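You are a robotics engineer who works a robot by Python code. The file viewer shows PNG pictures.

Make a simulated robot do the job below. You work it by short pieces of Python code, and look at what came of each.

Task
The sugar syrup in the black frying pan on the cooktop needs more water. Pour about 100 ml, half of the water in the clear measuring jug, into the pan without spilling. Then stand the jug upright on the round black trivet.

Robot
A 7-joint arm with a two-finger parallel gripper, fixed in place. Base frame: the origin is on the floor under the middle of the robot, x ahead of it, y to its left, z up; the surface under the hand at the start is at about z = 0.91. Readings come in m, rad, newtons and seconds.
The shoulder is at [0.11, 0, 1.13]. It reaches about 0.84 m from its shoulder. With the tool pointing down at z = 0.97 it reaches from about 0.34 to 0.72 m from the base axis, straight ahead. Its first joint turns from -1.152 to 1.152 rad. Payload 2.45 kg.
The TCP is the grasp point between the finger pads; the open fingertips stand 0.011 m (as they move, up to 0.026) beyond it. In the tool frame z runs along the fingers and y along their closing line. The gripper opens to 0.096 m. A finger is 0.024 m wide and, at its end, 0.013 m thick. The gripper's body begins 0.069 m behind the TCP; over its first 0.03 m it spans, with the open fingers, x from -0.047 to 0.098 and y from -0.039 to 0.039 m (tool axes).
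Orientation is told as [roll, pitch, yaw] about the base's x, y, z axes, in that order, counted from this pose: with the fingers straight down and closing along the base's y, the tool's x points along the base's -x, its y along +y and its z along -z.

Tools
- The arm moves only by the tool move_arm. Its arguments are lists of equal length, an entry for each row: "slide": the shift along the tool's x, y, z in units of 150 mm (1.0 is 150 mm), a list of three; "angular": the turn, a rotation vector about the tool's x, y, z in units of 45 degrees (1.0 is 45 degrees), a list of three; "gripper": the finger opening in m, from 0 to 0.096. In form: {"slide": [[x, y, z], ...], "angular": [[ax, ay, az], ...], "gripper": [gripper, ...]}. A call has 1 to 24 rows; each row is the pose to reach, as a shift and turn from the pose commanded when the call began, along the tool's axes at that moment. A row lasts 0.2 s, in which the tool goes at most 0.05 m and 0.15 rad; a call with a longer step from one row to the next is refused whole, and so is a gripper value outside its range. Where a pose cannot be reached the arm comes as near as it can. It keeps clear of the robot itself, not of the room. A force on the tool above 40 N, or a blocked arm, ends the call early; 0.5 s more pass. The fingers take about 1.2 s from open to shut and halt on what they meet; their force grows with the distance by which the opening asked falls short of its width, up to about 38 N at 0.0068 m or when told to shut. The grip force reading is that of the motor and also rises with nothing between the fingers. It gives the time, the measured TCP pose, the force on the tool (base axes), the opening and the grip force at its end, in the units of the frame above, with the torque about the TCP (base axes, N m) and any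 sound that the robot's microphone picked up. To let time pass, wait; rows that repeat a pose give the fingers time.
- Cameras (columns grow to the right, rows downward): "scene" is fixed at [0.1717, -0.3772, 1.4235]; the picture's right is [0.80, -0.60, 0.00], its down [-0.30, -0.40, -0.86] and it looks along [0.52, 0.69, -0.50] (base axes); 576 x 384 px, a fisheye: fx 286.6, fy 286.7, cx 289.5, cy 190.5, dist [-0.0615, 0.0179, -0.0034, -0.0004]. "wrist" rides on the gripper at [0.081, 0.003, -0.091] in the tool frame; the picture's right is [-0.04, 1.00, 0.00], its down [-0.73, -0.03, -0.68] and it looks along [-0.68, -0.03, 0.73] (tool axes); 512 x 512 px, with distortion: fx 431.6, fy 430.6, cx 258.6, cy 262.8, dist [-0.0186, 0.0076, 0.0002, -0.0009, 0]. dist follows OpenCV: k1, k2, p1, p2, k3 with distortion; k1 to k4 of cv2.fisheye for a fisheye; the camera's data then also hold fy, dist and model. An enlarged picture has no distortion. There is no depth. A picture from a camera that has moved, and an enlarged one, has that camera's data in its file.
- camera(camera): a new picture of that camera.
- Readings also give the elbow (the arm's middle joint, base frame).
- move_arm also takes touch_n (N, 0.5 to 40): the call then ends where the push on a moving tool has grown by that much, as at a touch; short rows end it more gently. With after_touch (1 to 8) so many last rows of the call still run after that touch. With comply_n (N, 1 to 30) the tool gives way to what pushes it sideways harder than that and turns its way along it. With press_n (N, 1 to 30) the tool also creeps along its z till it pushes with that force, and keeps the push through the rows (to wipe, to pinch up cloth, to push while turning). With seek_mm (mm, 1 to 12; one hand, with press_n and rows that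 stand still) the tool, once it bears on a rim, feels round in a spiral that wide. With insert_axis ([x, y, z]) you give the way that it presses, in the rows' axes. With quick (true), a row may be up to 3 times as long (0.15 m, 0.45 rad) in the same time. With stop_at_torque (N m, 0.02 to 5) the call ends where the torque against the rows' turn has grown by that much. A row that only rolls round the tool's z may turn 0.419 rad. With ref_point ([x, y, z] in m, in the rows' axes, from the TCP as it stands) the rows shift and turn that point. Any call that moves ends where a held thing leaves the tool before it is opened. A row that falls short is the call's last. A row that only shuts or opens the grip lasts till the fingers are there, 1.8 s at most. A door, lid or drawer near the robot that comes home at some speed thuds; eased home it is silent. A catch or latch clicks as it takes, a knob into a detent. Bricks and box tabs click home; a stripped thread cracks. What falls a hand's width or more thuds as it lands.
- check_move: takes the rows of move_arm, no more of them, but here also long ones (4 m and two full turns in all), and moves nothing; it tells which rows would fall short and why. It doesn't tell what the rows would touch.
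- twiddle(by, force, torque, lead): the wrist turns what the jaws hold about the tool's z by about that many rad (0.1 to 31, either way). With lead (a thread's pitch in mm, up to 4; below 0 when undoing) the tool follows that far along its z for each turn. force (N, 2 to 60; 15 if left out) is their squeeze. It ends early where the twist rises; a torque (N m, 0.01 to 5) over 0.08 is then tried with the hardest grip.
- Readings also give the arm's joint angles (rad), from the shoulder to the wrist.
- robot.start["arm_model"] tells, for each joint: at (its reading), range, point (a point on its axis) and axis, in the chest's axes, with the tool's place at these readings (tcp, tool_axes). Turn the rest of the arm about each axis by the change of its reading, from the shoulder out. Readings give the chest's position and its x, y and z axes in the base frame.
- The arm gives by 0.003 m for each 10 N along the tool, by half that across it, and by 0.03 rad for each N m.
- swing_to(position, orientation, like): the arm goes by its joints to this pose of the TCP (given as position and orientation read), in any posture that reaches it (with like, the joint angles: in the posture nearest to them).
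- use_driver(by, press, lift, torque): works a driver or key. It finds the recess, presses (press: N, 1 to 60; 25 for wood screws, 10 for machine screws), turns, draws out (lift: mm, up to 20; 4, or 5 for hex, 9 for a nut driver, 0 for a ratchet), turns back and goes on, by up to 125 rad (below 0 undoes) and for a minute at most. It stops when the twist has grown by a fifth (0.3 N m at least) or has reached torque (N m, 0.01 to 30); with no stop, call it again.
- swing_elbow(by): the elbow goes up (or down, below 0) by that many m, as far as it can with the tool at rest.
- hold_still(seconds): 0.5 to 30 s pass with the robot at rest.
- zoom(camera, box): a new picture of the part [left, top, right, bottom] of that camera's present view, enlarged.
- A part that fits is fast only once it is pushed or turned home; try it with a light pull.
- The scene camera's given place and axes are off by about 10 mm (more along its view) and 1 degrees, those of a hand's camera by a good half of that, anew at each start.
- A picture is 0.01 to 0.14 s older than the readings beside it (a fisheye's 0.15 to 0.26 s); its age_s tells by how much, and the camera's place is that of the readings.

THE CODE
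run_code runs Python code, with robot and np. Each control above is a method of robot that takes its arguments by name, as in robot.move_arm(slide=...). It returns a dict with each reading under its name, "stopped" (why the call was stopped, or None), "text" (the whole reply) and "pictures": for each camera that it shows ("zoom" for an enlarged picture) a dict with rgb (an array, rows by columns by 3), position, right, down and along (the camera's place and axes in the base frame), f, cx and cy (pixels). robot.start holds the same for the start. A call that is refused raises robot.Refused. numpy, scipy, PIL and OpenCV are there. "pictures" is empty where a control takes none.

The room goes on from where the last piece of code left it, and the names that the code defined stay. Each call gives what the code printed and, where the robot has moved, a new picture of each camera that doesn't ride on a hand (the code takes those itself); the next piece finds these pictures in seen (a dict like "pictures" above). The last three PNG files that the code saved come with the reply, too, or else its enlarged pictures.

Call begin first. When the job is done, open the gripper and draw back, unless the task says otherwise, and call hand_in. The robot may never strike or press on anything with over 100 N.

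Request:
begin()

```text
The code runs in /workdir/runs/start0.
time: 0.0
position: [0.3739, 0.0479, 1.2832]
orientation: [0.002, 0.001, -0.001]
wrist_force: [0.7, 0.2, -0.3]
torque: [0.03, 0.0, -0.03]
gripper_width: 0.096
grasp_force: 0.0
joint angles: [-0.096, -0.171, 0.07, 1.676, 0.012, 1.637, 0.166]
elbow: [0.0823, -0.0031, 1.4515]
chest position: [0.1097, 0.0009, 1.1304]
chest axes: [[1.0, -0.0002, 0.0], [0.0002, 1.0, 0.0], [0.0, 0.0, 1.0]]
at 0 s; pictures: scene
```

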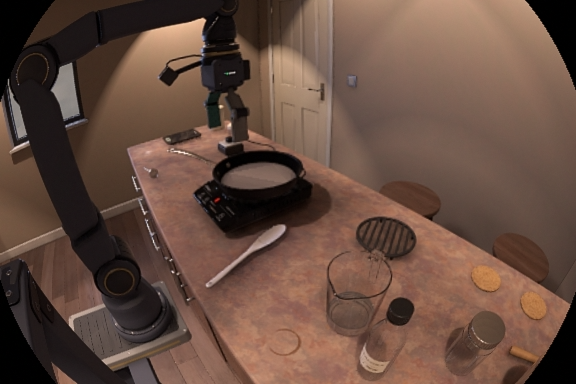

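```python
import json
print(robot.start.keys())
print(robot.start['text'])
print(robot.start['arm_model'])
from PIL import Image
def save(p,name): Image.fromarray(p['rgb']).save(name)
r=robot.camera(camera='wrist'); p=r['pictures']['wrist']; save(p,'w0.png'); print({k:v for k,v in p.items() if k!='rgb'})
r=robot.zoom(camera='scene',box=[300,200,450,384]); p=r['pictures']['zoom']; save(p,'z0.png'); print({k:v for k,v in p.items() if k!='rgb'},p['rgb'].shape)
r=robot.zoom(camera='scene',box=[170,110,330,250]); p=r['pictures']['zoom']; save(p,'z1.png'); print({k:v for k,v in p.items() if k!='rgb'},p['rgb'].shape)
```

```text
dict_keys(['stopped', 'text', 'time', 'position', 'orientation', 'wrist_force', 'torque', 'gripper_width', 'grasp_force', 'joint angles', 'elbow', 'chest position', 'chest axes', 'pictures', 'arm_model'])
time: 0.0
position: [0.3739, 0.0479, 1.2832]
orientation: [0.002, 0.001, -0.001]
wrist_force: [0.7, 0.2, -0.3]
torque: [0.03, 0.0, -0.03]
gripper_width: 0.096
grasp_force: 0.0
joint angles: [-0.096, -0.171, 0.07, 1.676, 0.012, 1.637, 0.166]
elbow: [0.0823, -0.0031, 1.4515]
chest position: [0.1097, 0.0009, 1.1304]
chest axes: [[1.0, -0.0002, 0.0], [0.0002, 1.0, 0.0], [0.0, 0.0, 1.0]]
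{'at': [-0.09599, -0.17139, 0.06981, 1.67552, 0.01187, 1.63694, 0.16581], 'range': [[-1.11701, 1.11701], [-1.46608, 2.05949], [-2.56563, 2.56563], [0.03491, 2.56563], [-2.86234, 2.86234], [-2.00713, 2.00713], [-3.00197, 3.00197]], 'point': [[0.0, 0.0, -0.116], [0.0, 0.0, 0.0], [-0.0164, -0.0016, 0.0953], [-0.0277, -0.0007, 0.3224], [0.0641, 0.015, 0.3564], [0.2633, 0.0482, 0.3698], [0.2633, 0.0482, 0.3048]], 'axis': [[0.0, 0.0, -1.0], [-0.0958, 0.9954, 0.0], [-0.1698, -0.0163, 0.9853], [-0.164, 0.9864, -0.0119], [0.9842, 0.1644, 0.0662], [-0.1648, 0.9863, 0.0], [0.0001, 0.0, -1.0]], 'slides': [False, False, False, False, False, False, False], 'tcp': [0.2633, 0.0482, 0.1532], 'tool_axes': [[-1.0, 0.0003, -0.0001], [0.0003, 1.0, 0.0], [0.0001, 0.0, -1.0]]}
{'position': array([0.2938, 0.05  , 1.3729]), 'right': array([4.050e-02, 9.992e-01, 2.000e-04]), 'down': array([ 0.7343, -0.0299,  0.6782]), 'along': array([ 0.6777, -0.0274, -0.7349]), 'f': 431.6, 'cx': 258.6, 'cy': 262.8, 'fy': 430.6, 'dist': array([-0.0186,  0.0076,  0.0002, -0.0009,  0.    ]), 'model': 'radial', 'age_s': 0.069}
{'position': array([ 0.1717, -0.3772,  1.4235]), 'right': array([ 0.8012, -0.5985,  0.    ]), 'down': array([-0.3021, -0.4045, -0.8632]), 'along': array([ 0.5166,  0.6916, -0.5048]), 'f': 596.0, 'cx': 29.8, 'cy': -19.9, 'age_s': 0.237} (576, 576, 3)
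{'position': array([ 0.1717, -0.3772,  1.4235]), 'right': array([ 0.8012, -0.5985,  0.    ]), 'down': array([-0.3021, -0.4045, -0.8632]), 'along': array([ 0.5166,  0.6916, -0.5048]), 'f': 942.3, 'cx': 437.4, 'cy': 327.9, 'age_s': 0.237} (576, 576, 3)
at 0 s; pictures: w0.png, z0.png, z1.png
```

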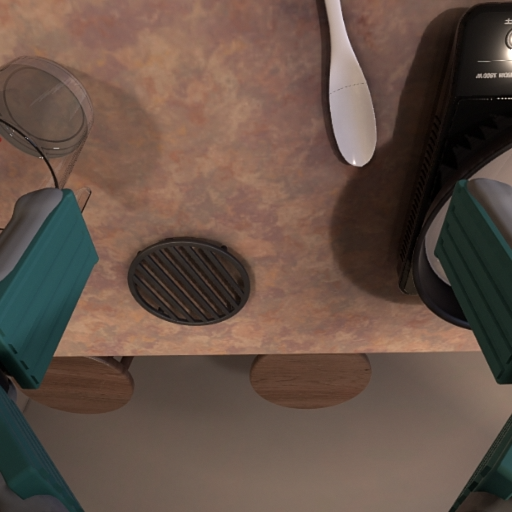

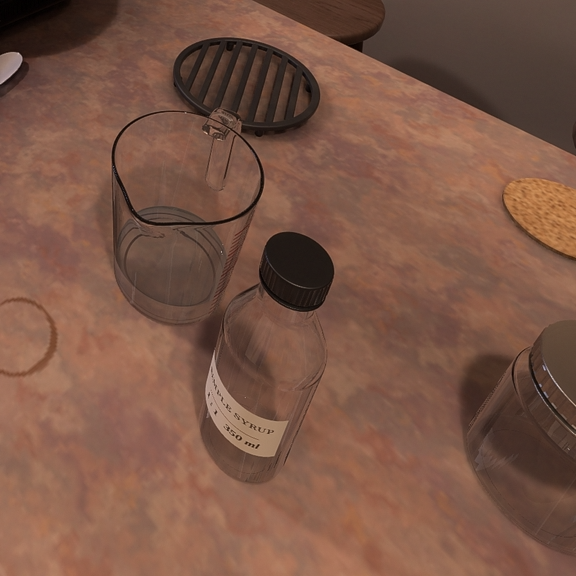

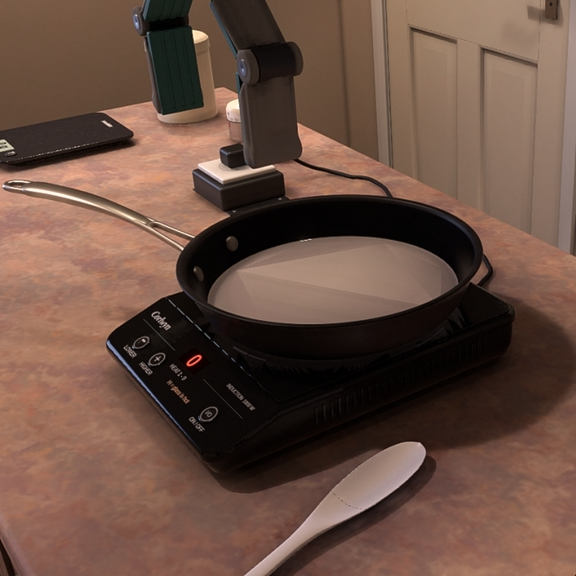

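```python
import cv2
from scipy.spatial.transform import Rotation as Rot
np.set_printoptions(precision=4,suppress=True)
def ray(p,u,v):
    f=p['f']; fy=p.get('fy',f)
    K=np.array([[f,0,p['cx']],[0,fy,p['cy']],[0,0,1.]])
    pt=np.array([[[u,v]]],float)
    if 'dist' in p and p.get('model')=='fisheye':
        x,y=cv2.fisheye.undistortPoints(pt,K,np.array(p['dist'],float))[0,0]
    elif 'dist' in p:
        x,y=cv2.undistortPoints(pt,K,np.array(p['dist'],float))[0,0]
    else:
        x,y=(u-p['cx'])/f,(v-p['cy'])/fy
    d=x*np.array(p['right'])+y*np.array(p['down'])+np.array(p['along'])
    return np.array(p['position']),d/np.linalg.norm(d)
def atz(p,u,v,z):
    o,d=ray(p,u,v); return o+d*(z-o[2])/d[2]
def proj(p,X):
    X=np.atleast_2d(X)-np.array(p['position'])
    C=np.stack([X@np.array(p['right']),X@np.array(p['down']),X@np.array(p['along'])],1)
    f=p['f']; fy=p.get('fy',f)
    K=np.array([[f,0,p['cx']],[0,fy,p['cy']],[0,0,1.]])
    if 'dist' in p and p.get('model')=='fisheye':
        return cv2.fisheye.projectPoints(C[None].astype(float),np.zeros(3),np.zeros(3),K,np.array(p['dist'],float))[0][0]
    d=np.array(p['dist'],float) if 'dist' in p else np.zeros(5)
    return cv2.projectPoints(C.astype(float),np.zeros(3),np.zeros(3),K,d)[0][:,0]
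def tri(rays):
    A=np.zeros((3,3));b=np.zeros(3)
    for o,d in rays:
        M=np.eye(3)-np.outer(d,d);A+=M;b+=M@o
    X=np.linalg.solve(A,b)
    return X,[np.linalg.norm(np.cross(X-o,d)) for o,d in rays]
S=robot.start['pictures']['scene']; print({k:v for k,v in S.items() if k!='rgb'})
W0=robot.camera(camera='wrist')['pictures']['wrist']
Z0=robot.zoom(camera='scene',box=[300,200,450,384])['pictures']['zoom']
Z1=robot.zoom(camera='scene',box=[170,110,330,250])['pictures']['zoom']
print('trivet',tri([ray(Z0,247,85),ray(W0,189,282)]))
print('spoon tip',tri([ray(Z1,423,446),ray(W0,359,166)]))
print('jug base',atz(Z0,170,275,0.91),atz(W0,45,103,0.91), tri([ray(Z0,170,270),ray(W0,45,103)]))
print('bottle base',atz(Z0,248,440,0.91))
for z in [1.0,1.02,1.04,1.06,1.08]:
    print(z,'rim',atz(Z0,187,167,z),np.linalg.norm(atz(Z0,113,155,z)-atz(Z0,263,182,z)),'cap',atz(Z0,297,261,z),'pan',atz(Z1,329,257,z),np.linalg.norm(atz(Z1,177,270,z)-atz(Z1,482,245,z)))
```

```text
{'position': array([ 0.1717, -0.3772,  1.4235]), 'right': array([ 0.8012, -0.5985,  0.    ]), 'down': array([-0.3021, -0.4045, -0.8632]), 'along': array([ 0.5166,  0.6916, -0.5048]), 'f': 286.6, 'cx': 289.5, 'cy': 190.5, 'fy': 286.7, 'dist': array([-0.0615,  0.0179, -0.0034, -0.0004]), 'model': 'fisheye', 'age_s': 0.237}
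trivet (array([ 0.7445, -0.0715,  0.9237]), [np.float64(0.0014058782940537735), np.float64(0.0014058782940537058)])
spoon tip (array([0.5584, 0.1589, 0.9186]), [np.float64(0.0020505963287223115), np.float64(0.0020505963287226073)])
jug base [ 0.4778 -0.184   0.91  ] [ 0.4735 -0.1903  0.91  ] (array([ 0.4714, -0.1851,  0.9222]), [np.float64(0.0025369197996293644), np.float64(0.002536919799629404)])
bottle base [ 0.4247 -0.3069  0.91  ]
1.0 rim [ 0.5175 -0.155   1.    ] 0.1337044919785844 cap [ 0.5124 -0.2691  1.    ] pan [0.6022 0.3843 1.    ] 0.3112642922957144
1.02 rim [ 0.5012 -0.1655  1.02  ] 0.12739023025586502 cap [ 0.4963 -0.2742  1.02  ] pan [0.5819 0.3483 1.02  ] 0.29656467990866775
1.04 rim [ 0.4848 -0.176   1.04  ] 0.12107596853314553 cap [ 0.4802 -0.2793  1.04  ] pan [0.5616 0.3124 1.04  ] 0.28186506752162094
1.06 rim [ 0.4685 -0.1865  1.06  ] 0.11476170681042605 cap [ 0.4641 -0.2844  1.06  ] pan [0.5412 0.2764 1.06  ] 0.2671654551345743
1.08 rim [ 0.4522 -0.197   1.08  ] 0.10844744508770662 cap [ 0.448  -0.2895  1.08  ] pan [0.5209 0.2404 1.08  ] 0.2524658427475275
at 0 s; pictures: 006_zoom.png, 007_zoom.png
```

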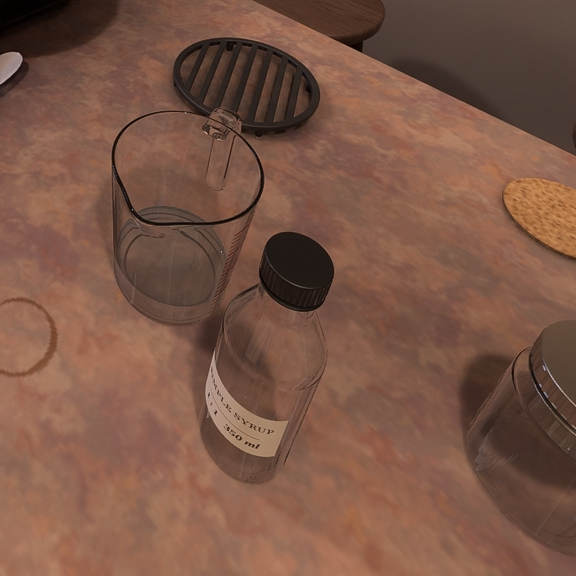

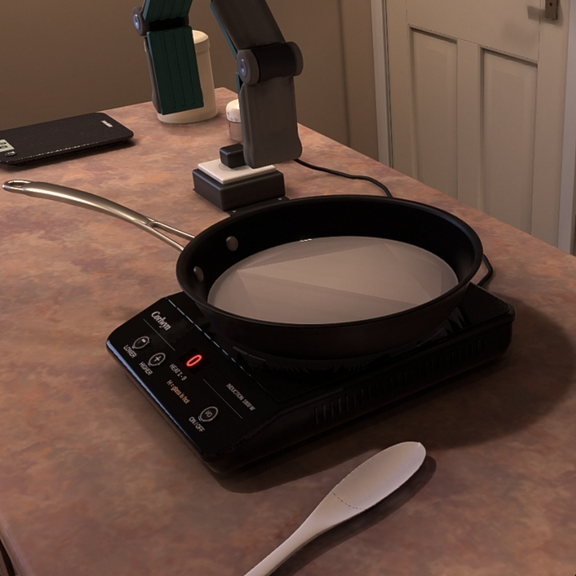

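```python
R0=np.diag([-1.,1,-1])
def o2R(o): return Rot.from_euler('xyz',o).as_matrix()@R0
def R2o(R): return Rot.from_matrix(R@R0.T).as_euler('xyz')
ST={'r':robot.start,'g':0.096}
def upd(r):
    ST['r']=r; return r
def pose():
    r=ST['r']; return np.array(r['position']),o2R(r['orientation'])
def brief(r):
    print('t',r['time'],'pos',r['position'],'ori',r['orientation'],'F',r['wrist_force'],'T',r['torque'],'w',r['gripper_width'],'gf',r['grasp_force'],'stop',r['stopped'],'q',r['joint angles'],'elb',r['elbow'])
def rows_for(poses,g=None,base=None):
    p0,Rc=base if base is not None else pose()
    g=ST['g'] if g is None else g
    sl=[(Rc.T@(p-p0)/0.15).tolist() for p,R in poses]
    an=[(Rot.from_matrix(Rc.T@R).as_rotvec()/(np.pi/4)).tolist() for p,R in poses]
    return dict(slide=sl,angular=an,gripper=[g]*len(poses))
def interp(p0,Ra,p1,Rb,v=0.035,w=0.11,smooth=False,nmin=1):
    rv=Rot.from_matrix(Ra.T@Rb).as_rotvec()
    k=1.57 if smooth else 1
    n=max(nmin,int(np.ceil(k*max(np.linalg.norm(p1-p0)/v,np.linalg.norm(rv)/w))))
    s=np.arange(1,n+1)/n
    if smooth: s=(1-np.cos(np.pi*s))/2
    return [(p0+(p1-p0)*t,Ra@Rot.from_rotvec(rv*t).as_matrix()) for t in s]
def run(poses,g=None,**kw):
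    if g is not None: ST['g']=g
    for i in range(0,len(poses),24):
        r=upd(robot.move_arm(**rows_for(poses[i:i+24]),**kw))
        if r['stopped']: print('STOP',r['text']); break
    return r
def goto(p,R=None,g=None,v=0.035,w=0.11,smooth=False,**kw):
    p0,Ra=pose(); R=Ra if R is None else R
    r=run(interp(p0,Ra,np.array(p,float),R,v,w,smooth),g,**kw); brief(r); return r
def check(poses,base=None):
    return robot.check_move(**rows_for(poses,base=base))['text']
def wrist(name=None):
    p=robot.camera(camera='wrist')['pictures']['wrist']
    if name: save(p,name)
    return p
def zoom(cam,box,name=None):
    p=robot.zoom(camera=cam,box=box)['pictures']['zoom']
    if name: save(p,name)
    return p
r=goto([0.37,-0.16,1.25],o2R([0,0.25,0]))
W1=wrist('w1.png')
print(r['text'])
```

```text
t 2.0 pos [0.3689, -0.16, 1.251] ori [0.002, 0.252, -0.001] F [0.2, 0.4, -0.1] T [-0.05, -0.04, 0.02] w 0.096 gf 0.1 stop None q [0.188, 0.082, -0.307, 1.546, -0.096, 1.738, -0.503] elb [0.1575, -0.0186, 1.4492]
time: 2.0
position: [0.3689, -0.16, 1.251]
orientation: [0.002, 0.252, -0.001]
wrist_force: [0.2, 0.4, -0.1]
torque: [-0.05, -0.04, 0.02]
gripper_width: 0.096
grasp_force: 0.1
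joint angles: [0.188, 0.082, -0.307, 1.546, -0.096, 1.738, -0.503]
elbow: [0.1575, -0.0186, 1.4492]
joints allow a turn about the tool's z of: [3.491, -2.443]
chest position: [0.1097, 0.0009, 1.1304]
chest axes: [[1.0, 0.0, 0.0], [0.0, 1.0, 0.0], [0.0, 0.0, 1.0]]
at 2 s; pictures: scene, w1.png
```

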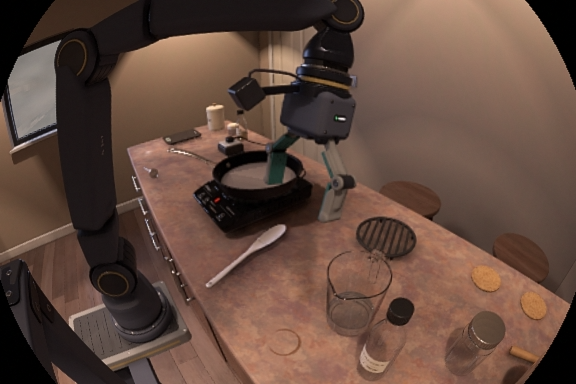

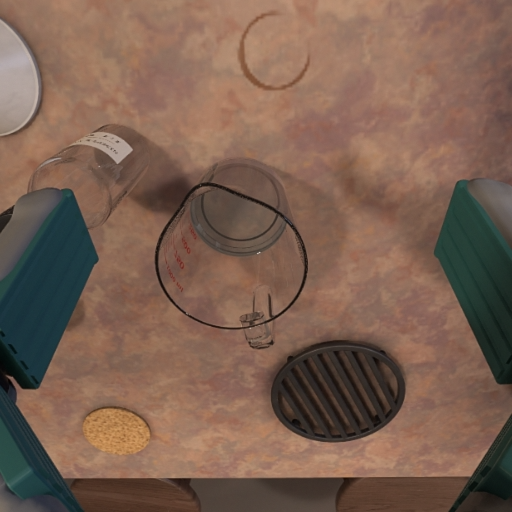

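```python
ZW1=zoom('wrist',[130,145,340,355],'zw1.png')
ZS1=zoom('scene',[315,235,415,340],'zs1.png')
ZS2=zoom('scene',[355,243,400,288],'zs2.png')
```

```text
at 2 s; pictures: zw1.png, zs1.png, zs2.png
```

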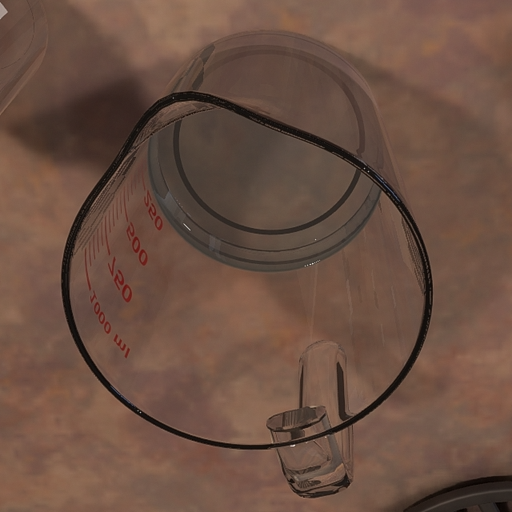

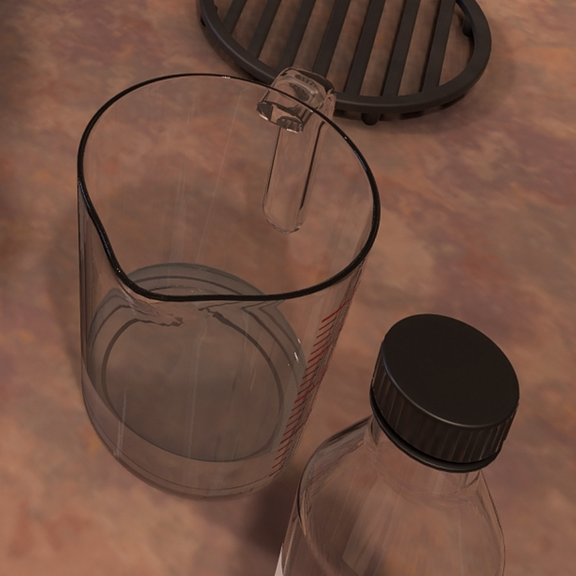

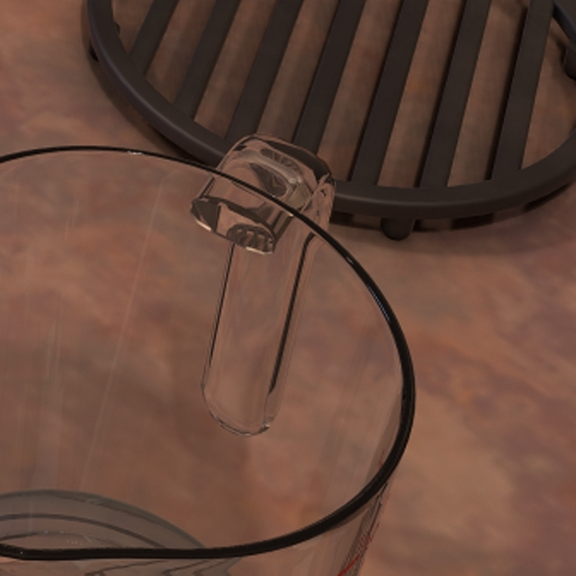

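```python
r=goto([0.43,-0.02,1.25],o2R([0,0.1,-0.6]))
r=goto([0.46,0.0,1.13],o2R([0,-0.15,-1.30]))
W2=wrist('w2.png')
print(W2['position'],W2['along'])
```

```text
t 3.8 pos [0.4308, -0.0198, 1.2497] ori [-0.004, 0.097, -0.601] F [0.7, 0.1, -0.7] T [-0.01, -0.04, 0.02] w 0.096 gf 0.0 stop None q [-0.038, 0.04, -0.133, 1.576, 0.049, 1.611, 0.51] elb [0.1516, -0.0039, 1.4517]
t 5.5 pos [0.459, 0.0012, 1.1288] ori [0.006, -0.152, -1.3] F [-0.3, -0.5, 0.2] T [0.02, 0.0, -0.03] w 0.096 gf 0.0 stop None q [-0.161, 0.105, -0.072, 1.915, -0.159, 1.094, 1.459] elb [0.1706, 0.0074, 1.447]
[0.4373 0.0919 1.2053] [ 0.1868 -0.7598 -0.6228]
at 6 s; pictures: scene, w2.png
```

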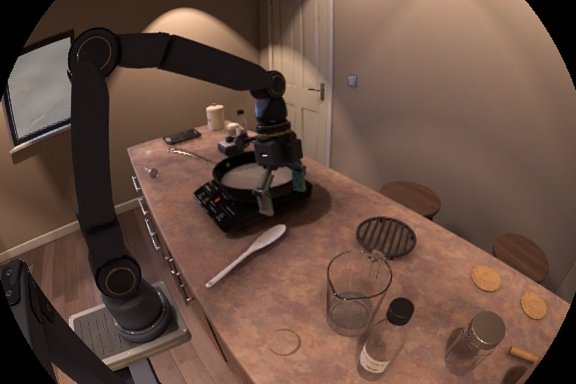

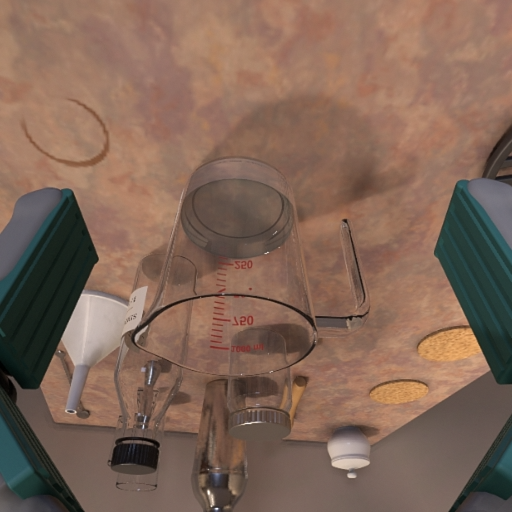

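```python
ZW2=zoom('wrist',[120,140,380,400],'zw2.png')
ZW2b=zoom('wrist',[275,205,405,345],'zw2b.png')
ZW2c=zoom('wrist',[170,150,305,285],'zw2c.png')
```

```text
at 6 s; pictures: zw2.png, zw2b.png, zw2c.png
```

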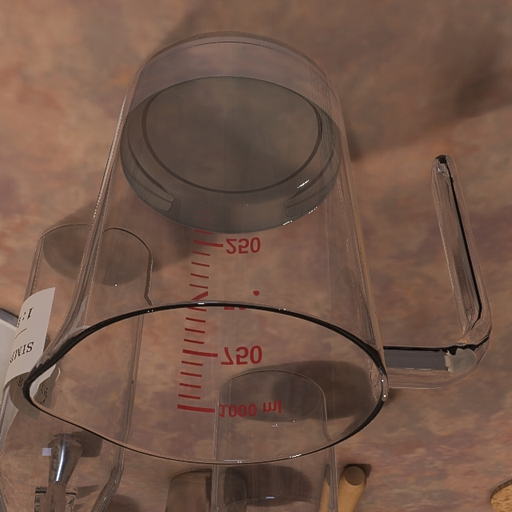

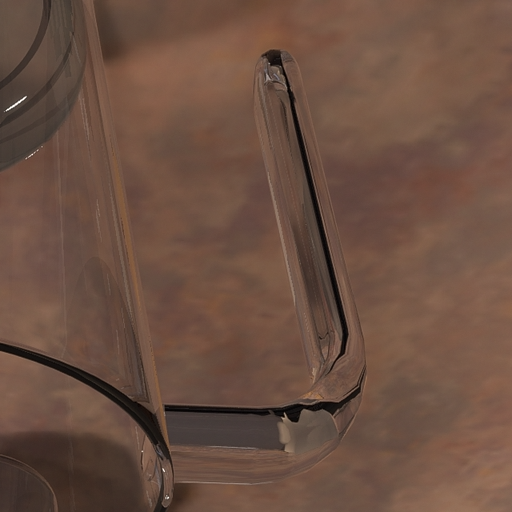

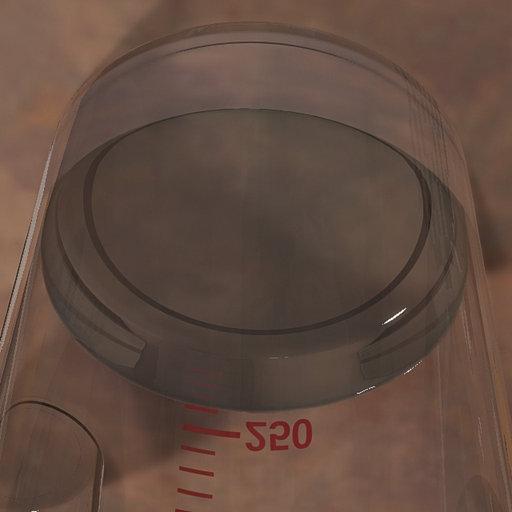

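```python
from scipy.optimize import least_squares
def fitcircle(obs,x0,fix={}):
    def res(x):
        x=x.copy()
        for k,v in fix.items(): x[k]=v
        out=[]
        for p,pts in obs:
            for u,v in pts:
                X=atz(p,u,v,x[2]); out.append(np.hypot(X[0]-x[0],X[1]-x[1])-x[3])
        return np.array(out)
    s=least_squares(res,np.array(x0,float)); 
    return s.x,res(s.x)
rimW1=[(65,290),(80,345),(139,411),(200,440),(250,447),(330,432),(400,378),(429,300),(415,235),(385,186)]
rimW2=[(215,304),(150,308),(300,320),(360,352),(384,393),(350,435),(300,454),(230,462),(160,456)]
rimS1=[(80,165),(105,105),(190,74),(270,88),(340,133),(377,205),(350,267),(290,294)]
print(fitcircle([(ZW1,rimW1),(ZW2,rimW2)],[.47,-.18,1.06,.057]))
print(fitcircle([(ZW1,rimW1),(ZW2,rimW2),(ZS1,rimS1)],[.47,-.18,1.06,.057]))
print('spout',tri([ray(ZW1,181,96),ray(ZW2,26,392)]),tri([ray(ZW1,181,96),ray(ZW2,26,392),ray(ZS1,135,292)]))
print('handle tip',tri([ray(ZW1,323,347),ray(ZW2b,275,55)]),tri([ray(ZW1,323,347),ray(ZW2b,275,55),ray(ZS2,240,425)]))
print('handle root',tri([ray(ZW1,297,419),ray(ZW2b,165,445)]),tri([ray(ZW1,297,419),ray(ZW2b,165,445),ray(ZS2,234,225)]))
print('handle corner',tri([ray(ZW1,322,478),ray(ZW2b,325,425)]))
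watW2=[(250,108),(150,122),(80,160),(42,240),(75,330),(150,390),(250,411),(350,397),(430,347),(468,250),(430,170),(350,122)]
watW1=[(149,160),(165,215),(215,258),(265,270),(320,263),(365,228),(381,190)]
print('water',fitcircle([(ZW1,watW1),(ZW2c,watW2)],[.47,-.18,.94,.047]))
for nm,(u,v) in {'1000':(196,409),'750':(200,354),'250':(208,244)}.items():
    o,d=ray(ZW2,u,v); print(nm,[ (round(t,3),(o+d*t).round(4)) for t in np.arange(0.37,0.45,0.02)])
```

```text
(array([ 0.484 , -0.1882,  1.053 ,  0.0605]), array([ 0.0005,  0.0001, -0.0007, -0.0004, -0.0005, -0.0005, -0.0004,
        0.0001, -0.0001,  0.001 ,  0.0001,  0.001 , -0.0017, -0.0012,
        0.0019,  0.0021,  0.0009, -0.0009, -0.0013]))
(array([ 0.4811, -0.1839,  1.0559,  0.0592]), array([ 0.0051,  0.005 ,  0.0038,  0.003 ,  0.0019, -0.0002, -0.0023,
       -0.0032, -0.0036, -0.0022,  0.0008,  0.001 ,  0.    ,  0.0011,
        0.0042,  0.0038,  0.0018, -0.0011, -0.0025,  0.0056,  0.0039,
       -0.0002, -0.0041, -0.0071, -0.0071, -0.0052, -0.0022]))
spout (array([ 0.4134, -0.2041,  1.0507]), [np.float64(0.0007605752152370399), np.float64(0.0007605752152370512)]) (array([ 0.4113, -0.1999,  1.0534]), [np.float64(0.003542742824240324), np.float64(0.0031551386395144297), np.float64(0.005004871071142603)])
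handle tip (array([ 0.582 , -0.1667,  0.9275]), [np.float64(0.001996025855243982), np.float64(0.001996025855243862)]) (array([ 0.5757, -0.1608,  0.9354]), [np.float64(0.005596123112593307), np.float64(0.004145856797828511), np.float64(0.005397495847909181)])
handle root (array([ 0.5443, -0.1748,  1.0398]), [np.float64(0.002238749376845974), np.float64(0.0022387493768460777)]) (array([ 0.5386, -0.1692,  1.0434]), [np.float64(0.00534077336647284), np.float64(0.005203654396573005), np.float64(0.0069927424564390885)])
handle corner (array([ 0.5766, -0.1665,  1.0354]), [np.float64(0.002788914032990248), np.float64(0.002788914032990284)])
water (array([ 0.4861, -0.1878,  0.9317,  0.0512]), array([ 0.0004, -0.0005, -0.002 , -0.0025, -0.0006,  0.    , -0.0004,
       -0.0003,  0.0002,  0.0006, -0.0009, -0.0018,  0.001 ,  0.0016,
        0.0017,  0.0007,  0.0006,  0.0012,  0.0009]))
1000 [(np.float64(0.37), array([ 0.4826, -0.2338,  1.0357])), (np.float64(0.39), array([ 0.485 , -0.2514,  1.0265])), (np.float64(0.41), array([ 0.4875, -0.269 ,  1.0174])), (np.float64(0.43), array([ 0.4899, -0.2866,  1.0082])), (np.float64(0.45), array([ 0.4924, -0.3042,  0.999 ]))]
750 [(np.float64(0.37), array([ 0.4816, -0.2225,  1.0153])), (np.float64(0.39), array([ 0.4839, -0.2395,  1.005 ])), (np.float64(0.41), array([ 0.4863, -0.2565,  0.9947])), (np.float64(0.43), array([ 0.4887, -0.2735,  0.9845])), (np.float64(0.45), array([ 0.4911, -0.2905,  0.9742]))]
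250 [(np.float64(0.37), array([ 0.4789, -0.1954,  0.976 ])), (np.float64(0.39), array([ 0.4812, -0.211 ,  0.9636])), (np.float64(0.41), array([ 0.4834, -0.2265,  0.9512])), (np.float64(0.43), array([ 0.4857, -0.242 ,  0.9388])), (np.float64(0.45), array([ 0.4879, -0.2576,  0.9264]))]
at 6 s; pictures: none, as the robot has not moved
```

```python
views=[]
def view(name=None):
    robot.hold_still(seconds=0.5)
    r=upd(robot.camera(camera='wrist')); p=r['pictures']['wrist']
    p['tcp']=np.array(r['position']) if 'position' in r else None
    p['ori']=np.array(r['orientation']) if 'orientation' in r else None
    views.append(p)
    if name: save(p,name)
    return p
last=ST['r']
rr=robot.camera(camera='wrist'); print(rr.keys(), rr['text'])
def view(name=None):
    r=upd(robot.hold_still(seconds=0.5))
    p=robot.camera(camera='wrist')['pictures']['wrist']
    p['tcp']=np.array(r['position']); p['ori']=np.array(r['orientation'])
    views.append(p)
    if name: save(p,name)
    return p
V0=view()
r=goto([0.45,0.05,1.28],o2R([0,0.1,-0.5]))
V1=view()
r=goto([0.44,0.26,1.30],o2R([0,0.25,0.4]))
V2=view('v2.png')
r=goto([0.56,0.12,1.25],o2R([0,0.1,1.4]))
V3=view('v3.png')
```

```text
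dict_keys(['stopped', 'text', 'taken', 'pictures']) taken
t 8.0 pos [0.4528, 0.0501, 1.2796] ori [-0.002, 0.101, -0.5] F [-0.5, 0.1, 0.2] T [0.02, -0.01, 0.01] w 0.096 gf 0.0 stop None q [-0.122, 0.127, -0.012, 1.37, 0.058, 1.728, 0.614] elb [0.176, 0.0069, 1.4473]
t 10.4 pos [0.439, 0.2183, 1.2969] ori [-0.014, 0.22, 0.223] F [0.1, 0.1, -0.2] T [0.0, 0.0, 0.0] w 0.096 gf 0.0 stop None q [-0.428, 0.429, 0.225, 0.915, -0.019, 2.014, 0.414] elb [0.2507, 0.0738, 1.4118]
t 13.5 pos [0.5613, 0.1199, 1.2474] ori [0.006, 0.101, 1.397] F [0.4, -0.3, 0.0] T [0.03, -0.02, 0.01] w 0.096 gf 0.1 stop None q [-0.12, 0.545, 0.358, 0.902, -0.269, 1.778, -1.011] elb [0.2962, 0.0293, 1.3927]
at 14 s; pictures: scene, v2.png, v3.png
```

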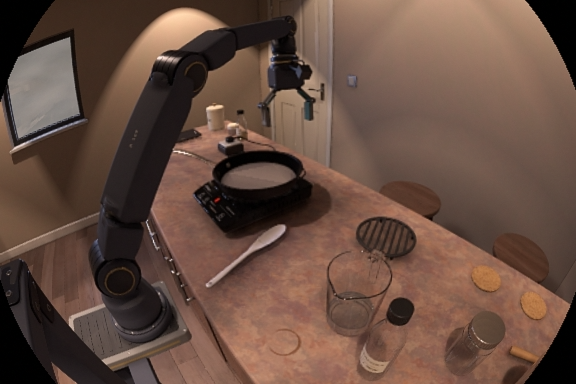

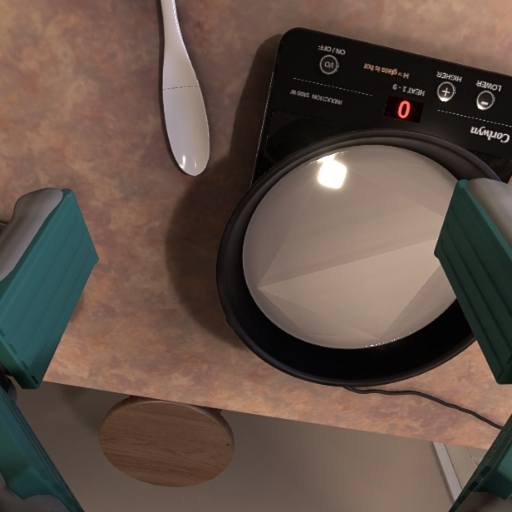

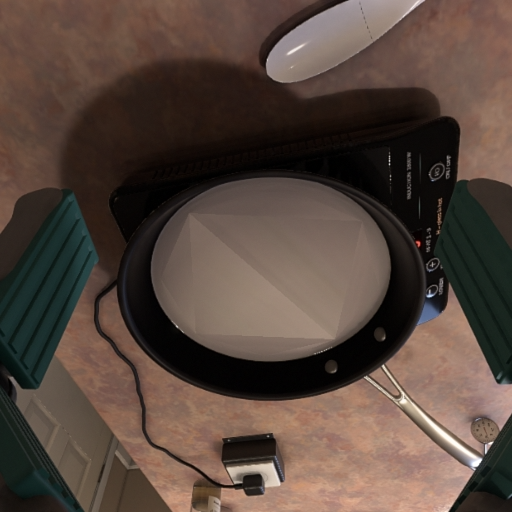

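```python
panV3=[(117,285),(130,335),(180,377),(230,394),(280,399),(330,391),(380,367),(415,326),(426,280),(135,232),(413,236)]
panV2=[(217,265),(228,315),(260,357),(305,379),(350,386),(400,380),(440,364),(230,215),(470,343)]
print(fitcircle([(V3,panV3),(V2,panV2)],[.59,.35,1.02,.15]))
syV3=[(151,265),(165,313),(210,348),(270,361),(330,348),(372,318),(391,265)]
syV2=[(243,255),(262,310),(305,340),(350,349),(400,339),(440,315),(262,200),(310,160),(370,145),(420,154)]
print(fitcircle([(V3,syV3),(V2,syV2)],[.59,.35,0.99,.12]))
r=goto([0.52,0.0,1.25],o2R([0,0.1,0.2]))
V4=view('v4.png')
r=goto([0.50,-0.12,1.20],o2R([0,0.2,-0.3]))
V5=view('v5.png')
r=goto([0.58,-0.06,1.17],o2R([0,0.1,-1.5]))
V6=view('v6.png')
```

```text
(array([0.6011, 0.3586, 1.0137, 0.1594]), array([ 0.0003,  0.0022, -0.0018, -0.0038, -0.0009,  0.001 ,  0.0024,
        0.0003, -0.0002, -0.0001, -0.0003, -0.0007, -0.0017,  0.0011,
        0.0006,  0.0011,  0.0013,  0.0005, -0.0003, -0.001 ]))
(array([0.6013, 0.3569, 0.9765, 0.1313]), array([ 0.001 , -0.0001, -0.0025, -0.0014, -0.001 ,  0.0017,  0.002 ,
       -0.    , -0.0003, -0.0008,  0.0015,  0.0012,  0.0012, -0.0002,
       -0.0008, -0.0009, -0.0008]))
t 16.6 pos [0.5193, 0.0018, 1.2499] ori [0.006, 0.095, 0.207] F [-0.6, 0.5, 0.5] T [0.03, -0.02, 0.0] w 0.096 gf 0.1 stop None q [0.068, 0.344, 0.113, 1.182, -0.051, 1.714, -0.169] elb [0.2472, -0.006, 1.424]
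t 18.5 pos [0.4993, -0.1194, 1.1999] ori [0.001, 0.199, -0.297] F [0.3, 0.3, -0.3] T [-0.01, 0.0, 0.02] w 0.096 gf 0.1 stop None q [0.267, 0.4, -0.047, 1.276, 0.016, 1.665, -0.014] elb [0.2564, -0.042, 1.4131]
t 21.5 pos [0.5819, -0.0611, 1.1707] ori [0.003, 0.104, -1.51] F [-0.3, -0.3, -0.5] T [0.01, 0.0, 0.01] w 0.096 gf 0.1 stop None q [0.038, 0.517, -0.22, 1.197, 0.208, 1.471, 1.253] elb [0.2909, -0.0139, 1.4007]
at 22 s; pictures: scene, v4.png, v5.png, v6.png
```

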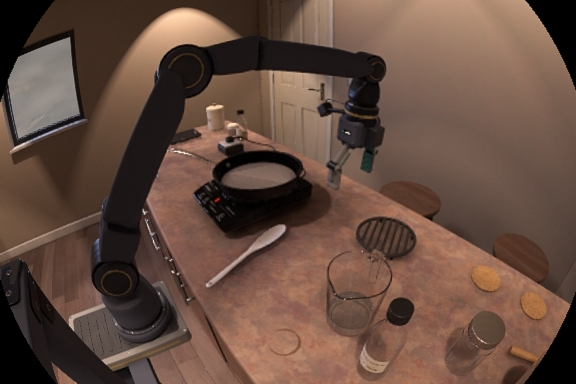

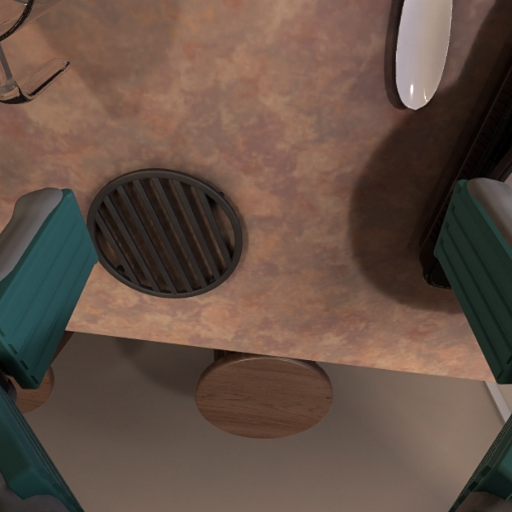

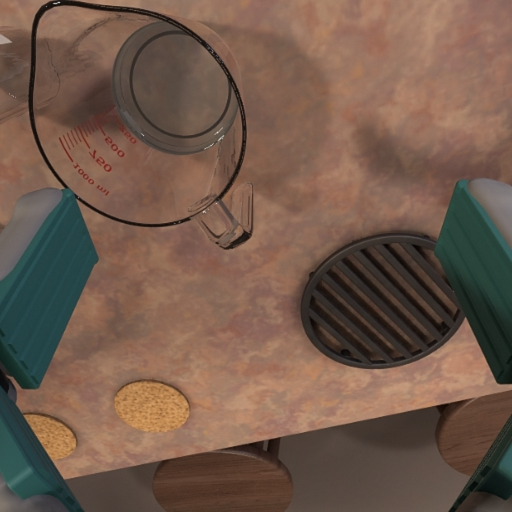

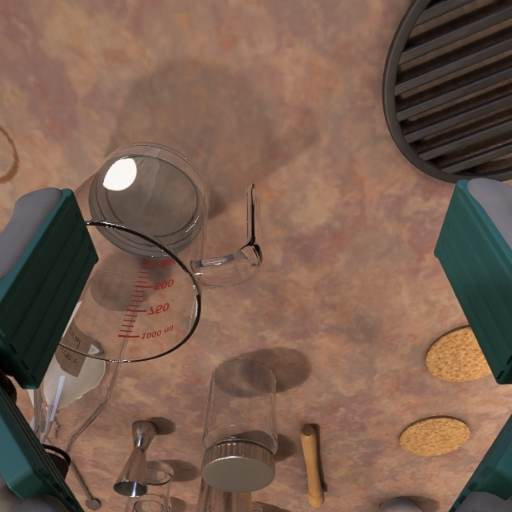

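```python
ZV6=zoom('wrist',[170,170,290,290],'zv6.png')
allv=[W0,W1,V0,V1,V2,V3,V4,V5,V6]
res_=0.001; X0,X1,Y0,Y1=0.28,0.88,-0.50,0.30
gx,gy=np.meshgrid(np.arange(X0,X1,res_),np.arange(Y0,Y1,res_))
fm=np.ones((512,512),np.uint8)
cv2.fillPoly(fm,[np.array([(0,215),(15,185),(80,180),(105,260),(45,390),(30,410),(90,512),(0,512)])],0)
cv2.fillPoly(fm,[np.array([(512,172),(452,172),(428,255),(490,390),(500,410),(440,512),(512,512)])],0)
def ortho(p,z):
    P=np.stack([gx.ravel(),gy.ravel(),np.full(gx.size,z)],1)
    dep=(P-p['position'])@p['along']
    uv=proj(p,P).astype(np.float32); 
    c=(P-p['position']); xx=(c@p['right'])/dep; yy=(c@p['down'])/dep
    uv[(dep<0.05)|(np.abs(xx)>0.7)|(np.abs(yy)>0.7)]=-100
    u=uv[:,0].reshape(gx.shape); v=uv[:,1].reshape(gx.shape)
    im=cv2.remap(p['rgb'],u,v,cv2.INTER_LINEAR); m=cv2.remap(fm,u,v,cv2.INTER_NEAREST)
    f=np.log(im.astype(np.float32)+10); f=cv2.GaussianBlur(f,(0,0),1.0)-cv2.GaussianBlur(f,(0,0),7)
    return im,m,f
zz=0.905
O=[ortho(p,zz) for p in allv]
M=[]
h=22;s=16
for i in range(len(allv)):
  for j in range(i+1,len(allv)):
    for a in range(h+s,gx.shape[0]-h-s,30):
      for b in range(h+s,gx.shape[1]-h-s,30):
        if O[i][1][a-h:a+h+1,b-h:b+h+1].min()==0 or O[j][1][a-h-s:a+h+s+1,b-h-s:b+h+s+1].min()==0: continue
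        T=O[i][2][a-h:a+h+1,b-h:b+h+1]
        if np.abs(T).max()>0.22: continue
        c=cv2.matchTemplate(O[j][2][a-h-s:a+h+s+1,b-h-s:b+h+s+1],T,cv2.TM_CCOEFF_NORMED)
        k=np.unravel_index(c.argmax(),c.shape)
        if c[k]<0.72 or min(k)==0 or max(k)==2*s: continue
        da=0.5*(c[k[0]-1,k[1]]-c[k[0]+1,k[1]])/(c[k[0]-1,k[1]]-2*c[k]+c[k[0]+1,k[1]])
        db=0.5*(c[k[0],k[1]-1]-c[k[0],k[1]+1])/(c[k[0],k[1]-1]-2*c[k]+c[k[0],k[1]+1])
        Pi=np.array([gx[a,b],gy[a,b],zz]); Pj=Pi+np.array([k[1]-s+db,k[0]-s+da,0])*res_
        M.append((i,j,Pi,Pj))
print(len(M))
def camR(p): return np.stack([p['right'],p['down'],p['along']],1)
def corr(p,x):
    q=dict(p); Rc=camR(p); Rn=Rc@Rot.from_rotvec(x[3:6]).as_matrix()
    q['position']=np.array(p['position'])+Rc@x[:3]; q['right'],q['down'],q['along']=Rn[:,0],Rn[:,1],Rn[:,2]
    return q
I=np.array([m[0] for m in M]);J=np.array([m[1] for m in M])
Di=np.array([np.linalg.solve(camR(allv[m[0]]),m[2]-allv[m[0]]['position']) for m in M])
Dj=np.array([np.linalg.solve(camR(allv[m[1]]),m[3]-allv[m[1]]['position']) for m in M])
def resid(x,prior=True):
    cs=[corr(corr(p,x),x[7+6*k:13+6*k]) for k,p in enumerate(allv)]
    Rs=np.array([camR(c) for c in cs]); Ps=np.array([c['position'] for c in cs])
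    def hit(I,D):
        d=np.einsum('nij,nj->ni',Rs[I],D); o=Ps[I]; return o+d*((x[6]-o[:,2])/d[:,2])[:,None]
    e=(hit(I,Di)-hit(J,Dj))[:,:2].ravel()/0.0005
    if not prior: return e*0.0005
    return np.concatenate([e,x[:3]/0.005,x[3:6]/0.01,x[7:]/np.tile([.0006]*3+[.002]*3,len(allv))])
x0=np.zeros(7+6*len(allv));x0[6]=0.905
print('before',np.median(np.abs(resid(x0,False))))
sol=least_squares(resid,x0,loss='soft_l1',x_scale=0.001)
print(sol.x[:7],np.median(np.abs(resid(sol.x,False)))); print(sol.x[7:].reshape(-1,6))
XC=sol.x[:6].copy(); ZC=sol.x[6]
```

```text
1045
before 0.0041381915956735515
[-0.0007  0.0008  0.0129 -0.0063 -0.0016 -0.0088  0.9089] 7.003290786698757e-05
[[ 0.0005 -0.0001 -0.0014 -0.0015  0.0001 -0.0003]
 [-0.0003 -0.0004  0.0003  0.0001  0.0001 -0.0002]
 [-0.0001  0.0011 -0.      0.0007 -0.0002 -0.0009]
 [ 0.0002 -0.      0.0009 -0.0008 -0.0002 -0.0007]
 [-0.0002  0.0001  0.0001  0.0005 -0.0005  0.0007]
 [ 0.0002 -0.0002 -0.0005  0.0019 -0.      0.0012]
 [ 0.      0.0002  0.0014 -0.0015  0.001   0.0004]
 [ 0.0001  0.0001  0.0001 -0.0004  0.0019 -0.    ]
 [-0.0003 -0.0004 -0.0012  0.0007 -0.0027 -0.0003]]
at 22 s; pictures: zv6.png
```

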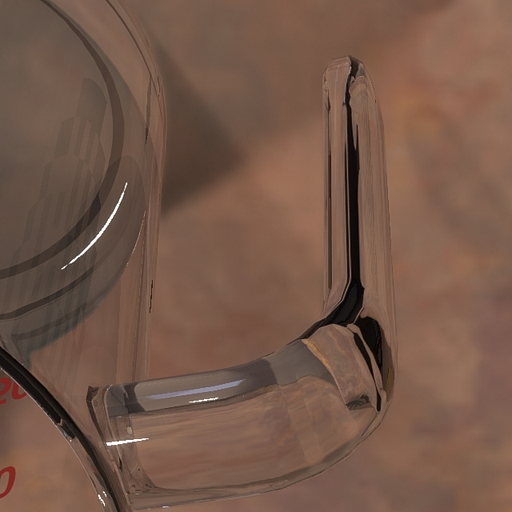

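```python
def C(p,k=None):
    q=corr(p,XC)
    return q if k is None else corr(q,sol.x[7+6*k:13+6*k])
cZW1,cZW2,cZW2b,cZW2c,cZV6=C(ZW1,1),C(ZW2,2),C(ZW2b,2),C(ZW2c,2),C(ZV6,8)
cV=[C(p,k) for k,p in enumerate(allv)]
rimV5=[(31,110),(45,160),(80,200),(120,220),(160,226),(200,214),(232,180),(245,130),(235,85),(210,48)]
print('rim',fitcircle([(cZW1,rimW1),(cZW2,rimW2),(cV[7],rimV5)],[.47,-.18,1.06,.057]))
print('spout',tri([ray(cZW1,181,96),ray(cZW2,26,392),ray(cV[7],43,8)]))
print('handle tip',tri([ray(cZW1,323,347),ray(cZW2b,275,55),ray(cZV6,345,65),ray(cV[6],68,63)]))
print('handle root',tri([ray(cZW1,297,419),ray(cZW2b,165,445),ray(cZV6,108,445)]))
print('handle corner',tri([ray(cZW1,322,478),ray(cZW2b,325,425),ray(cZV6,350,385)]))
print('water',fitcircle([(cZW1,watW1),(cZW2c,watW2)],[.47,-.18,.94,.047]))
print('pan',fitcircle([(cV[5],panV3),(cV[4],panV2)],[.59,.35,1.02,.15]))
print('syrup',fitcircle([(cV[5],syV3),(cV[4],syV2)],[.59,.35,0.99,.12]))
trV4=[(88,225),(100,262),(135,289),(175,298),(215,287),(238,262),(242,232),(225,195),(190,174),(150,169),(110,182)]
trV5=[(301,310),(312,342),(340,362),(375,368),(420,359),(452,335),(330,262),(365,240),(405,234)]
trV6=[(383,90),(390,135),(415,168),(445,182),(400,30)]
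trW1=[(272,395),(285,426),(325,441),(370,433),(399,410),(405,382),(385,352),(345,341),(305,349)]
print('trivet',fitcircle([(cV[6],trV4),(cV[7],trV5),(cV[8],trV6),(cV[1],trW1)],[.745,-.07,.92,.08]))
```

```text
rim (array([ 0.4853, -0.1892,  1.0542,  0.0586]), array([-0.0002, -0.0001, -0.0002,  0.0003,  0.0003,  0.0002, -0.0001,
       -0.    , -0.0005,  0.0003,  0.0003,  0.0012, -0.0017, -0.0019,
        0.0003,  0.0003, -0.0002, -0.0009, -0.0004, -0.0005,  0.0005,
        0.0005, -0.    ,  0.0008,  0.0006, -0.0002,  0.0003,  0.0005,
        0.0003]))
spout (array([ 0.4171, -0.2052,  1.0531]), [np.float64(0.0009450175455273692), np.float64(0.000371156275434682), np.float64(0.0012012692427546849)])
handle tip (array([ 0.5763, -0.1651,  0.9367]), [np.float64(0.0029791333412465797), np.float64(0.0013281362422227182), np.float64(0.00189755846882312), np.float64(0.0026662508797001606)])
handle root (array([ 0.542 , -0.1752,  1.0425]), [np.float64(0.0009077823459365735), np.float64(0.0013839043424545162), np.float64(0.0006487086249982771)])
handle corner (array([ 0.5761, -0.1683,  1.0355]), [np.float64(0.002090580290609567), np.float64(0.0021035232095617143), np.float64(0.0018882486489719239)])
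water (array([ 0.4862, -0.1888,  0.9387,  0.0497]), array([-0.    ,  0.0004, -0.0002, -0.0005,  0.0008,  0.0005, -0.0007,
       -0.0003,  0.0003,  0.0008, -0.0007, -0.0015,  0.0009,  0.0009,
        0.0003, -0.0011, -0.0008,  0.0004,  0.0005]))
pan (array([0.601 , 0.3506, 1.0237, 0.1507]), array([ 0.0004,  0.0028, -0.0005, -0.0024, -0.0001,  0.0012,  0.0019,
       -0.0002, -0.0005, -0.0002, -0.0003, -0.0004, -0.0018,  0.0006,
       -0.0001,  0.0003,  0.0005, -0.0003,  0.0006, -0.0015]))
syrup (array([0.6013, 0.3504, 0.9856, 0.1258]), array([ 0.0004,  0.0005, -0.001 , -0.0001, -0.0006,  0.0009,  0.0007,
        0.    , -0.0003, -0.0009,  0.001 ,  0.0003, -0.    ,  0.0001,
       -0.0003, -0.0003, -0.0004]))
trivet (array([ 0.761 , -0.0718,  0.9227,  0.0909]), array([-0.0014,  0.0004,  0.0004,  0.0007, -0.0013, -0.0017, -0.001 ,
        0.0027,  0.0014, -0.0002, -0.0003, -0.0008, -0.0005, -0.0001,
        0.0001,  0.0017, -0.0004, -0.0051, -0.0021, -0.0008, -0.0006,
        0.0008,  0.0017,  0.0017, -0.0025, -0.0022,  0.0009,  0.0007,
       -0.0007, -0.    , -0.0004,  0.0026,  0.0033,  0.0033]))
at 22 s; pictures: none, as the robot has not moved
```

```python
JC=np.array([0.4855,-0.189,0.909]); HA=np.radians(13.6)
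er=np.array([np.cos(HA),np.sin(HA),0]); et=np.array([-np.sin(HA),np.cos(HA),0]); ez=np.array([0,0,1.])
def jp(r,t,z): return JC+er*r+et*t+ez*z
def draw(p,lines,col=(0,255,0)):
    im=p['rgb'].copy()
    for L in lines:
        uv=proj(p,np.array(L)); cv2.polylines(im,[np.round(uv*16).astype(np.int32)],False,col,1,cv2.LINE_AA,4)
    return im
def boxl(r0,r1,t0,t1,z0,z1):
    L=[]
    for t in (t0,t1): L.append([jp(r0,t,z0),jp(r1,t,z0),jp(r1,t,z1),jp(r0,t,z1),jp(r0,t,z0)])
    for r in (r0,r1):
        for z in (z0,z1): L.append([jp(r,t0,z),jp(r,t1,z)])
    return L
L=boxl(0.090,0.098,-0.01,0.01,0.027,0.130)+boxl(0.058,0.098,-0.01,0.01,0.128,0.136)
Image.fromarray(np.vstack([np.hstack([draw(cZW2b,L),draw(cZV6,L)]),np.hstack([draw(cZW1,L),draw(cV[7],L)])])).save('ov.png')
Rg=o2R([0,0,HA])
print(check([(jp(0.094,0,0.2),Rg),(jp(0.094,0,0.11),Rg),(jp(0.094,0,0.25),Rg)]))
```

```text
every row is in reach
at 22 s; pictures: scene, ov.png
```

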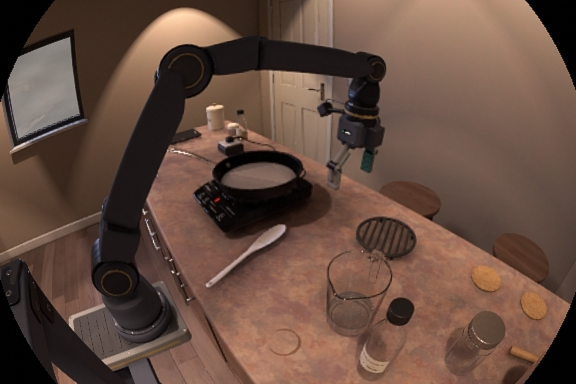

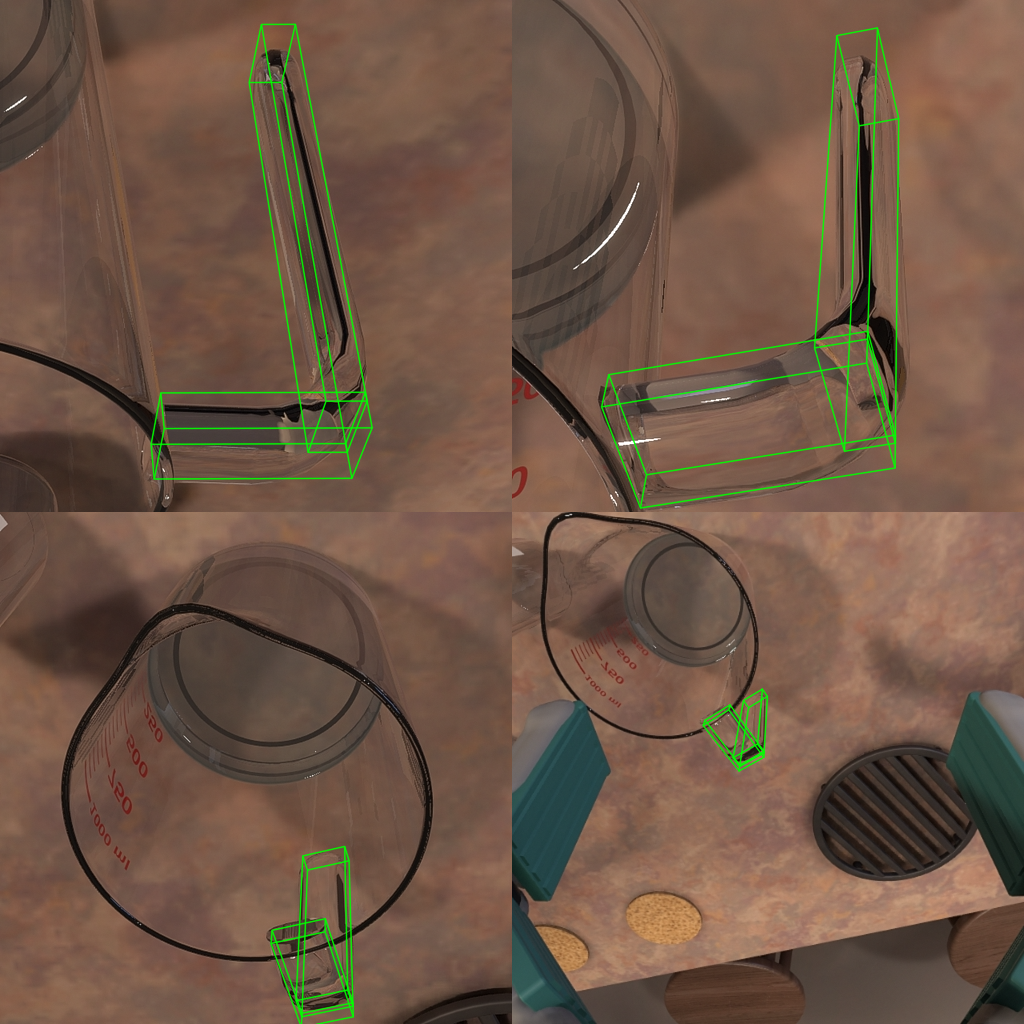

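```python
GP=np.array([0.091,0,0.112]); GR=R0.copy()   # tool in jug frame
LIP=np.array([-0.070,0,0.144])
PAN=np.array([0.601,0.3505,1.024]); TRV=np.array([0.761,-0.072,0.925])
def Rj(psi,th): return Rot.from_euler('ZY',[psi,-th],degrees=True).as_matrix()
def tool_from(pt_j,pt_w,psi,th):
    R=Rj(psi,th); o=np.array(pt_w)-R@np.array(pt_j); return o+R@GP,R@GR
O0=np.zeros(3)
for psi in (-35,-50,-70):
    path=[(jp(0.091,0,0.22),Rg),tool_from(O0,JC,13.6,0),tool_from(O0,JC+[0,0,.06],13.6,0),tool_from(O0,[0.52,0.04,1.0],psi,0),
      tool_from(LIP,[0.57,0.22,1.17],psi,30),tool_from(LIP,[0.60,0.34,1.14],psi,50),tool_from(LIP,[0.60,0.35,1.09],psi,65),tool_from(LIP,[0.60,0.35,1.08],psi,80),
      tool_from(LIP,[0.60,0.34,1.14],psi,50),tool_from(LIP,[0.57,0.22,1.17],psi,30),tool_from(O0,[0.56,0.04,1.0],psi,0),tool_from(O0,[0.68,-0.02,0.98],-110,0),
      tool_from(O0,TRV+[0,0,.04],-145,0),tool_from(O0,TRV,-145,0)]
    p,R=path[-1]; path.append((p+[0,0,0.08],R))
    print(psi,check(path))
r=goto(jp(0.091,0,0.24),Rg,g=0.06)
V7=view('v7.png')
Image.fromarray(draw(C(V7),L)).save('v7o.png')
```

```text
-35 would fall short: row 6, 9 (row 6: the arm is stretched; short by 0.035 m and 0.087 rad; another posture of the arm reaches the last pose)
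-50 would fall short: row 6, 7, 8, 9 (row 6: the arm is stretched; short by 0.047 m and 0.122 rad; another posture of the arm reaches the last pose)
-70 would fall short: row 6, 7, 8, 9, 10 (row 6: the arm is stretched; short by 0.054 m and 0.14 rad; another posture of the arm reaches the last pose)
t 25.7 pos [0.5758, -0.1671, 1.15] ori [-0.006, 0.003, 0.24] F [0.1, 0.1, -0.1] T [-0.03, -0.02, 0.01] w 0.0599 gf 0.0 stop None q [0.377, 0.564, 0.056, 1.171, -0.037, 1.408, -0.564] elb [0.2917, -0.0707, 1.3873]
at 26 s; pictures: scene, v7.png, v7o.png
```

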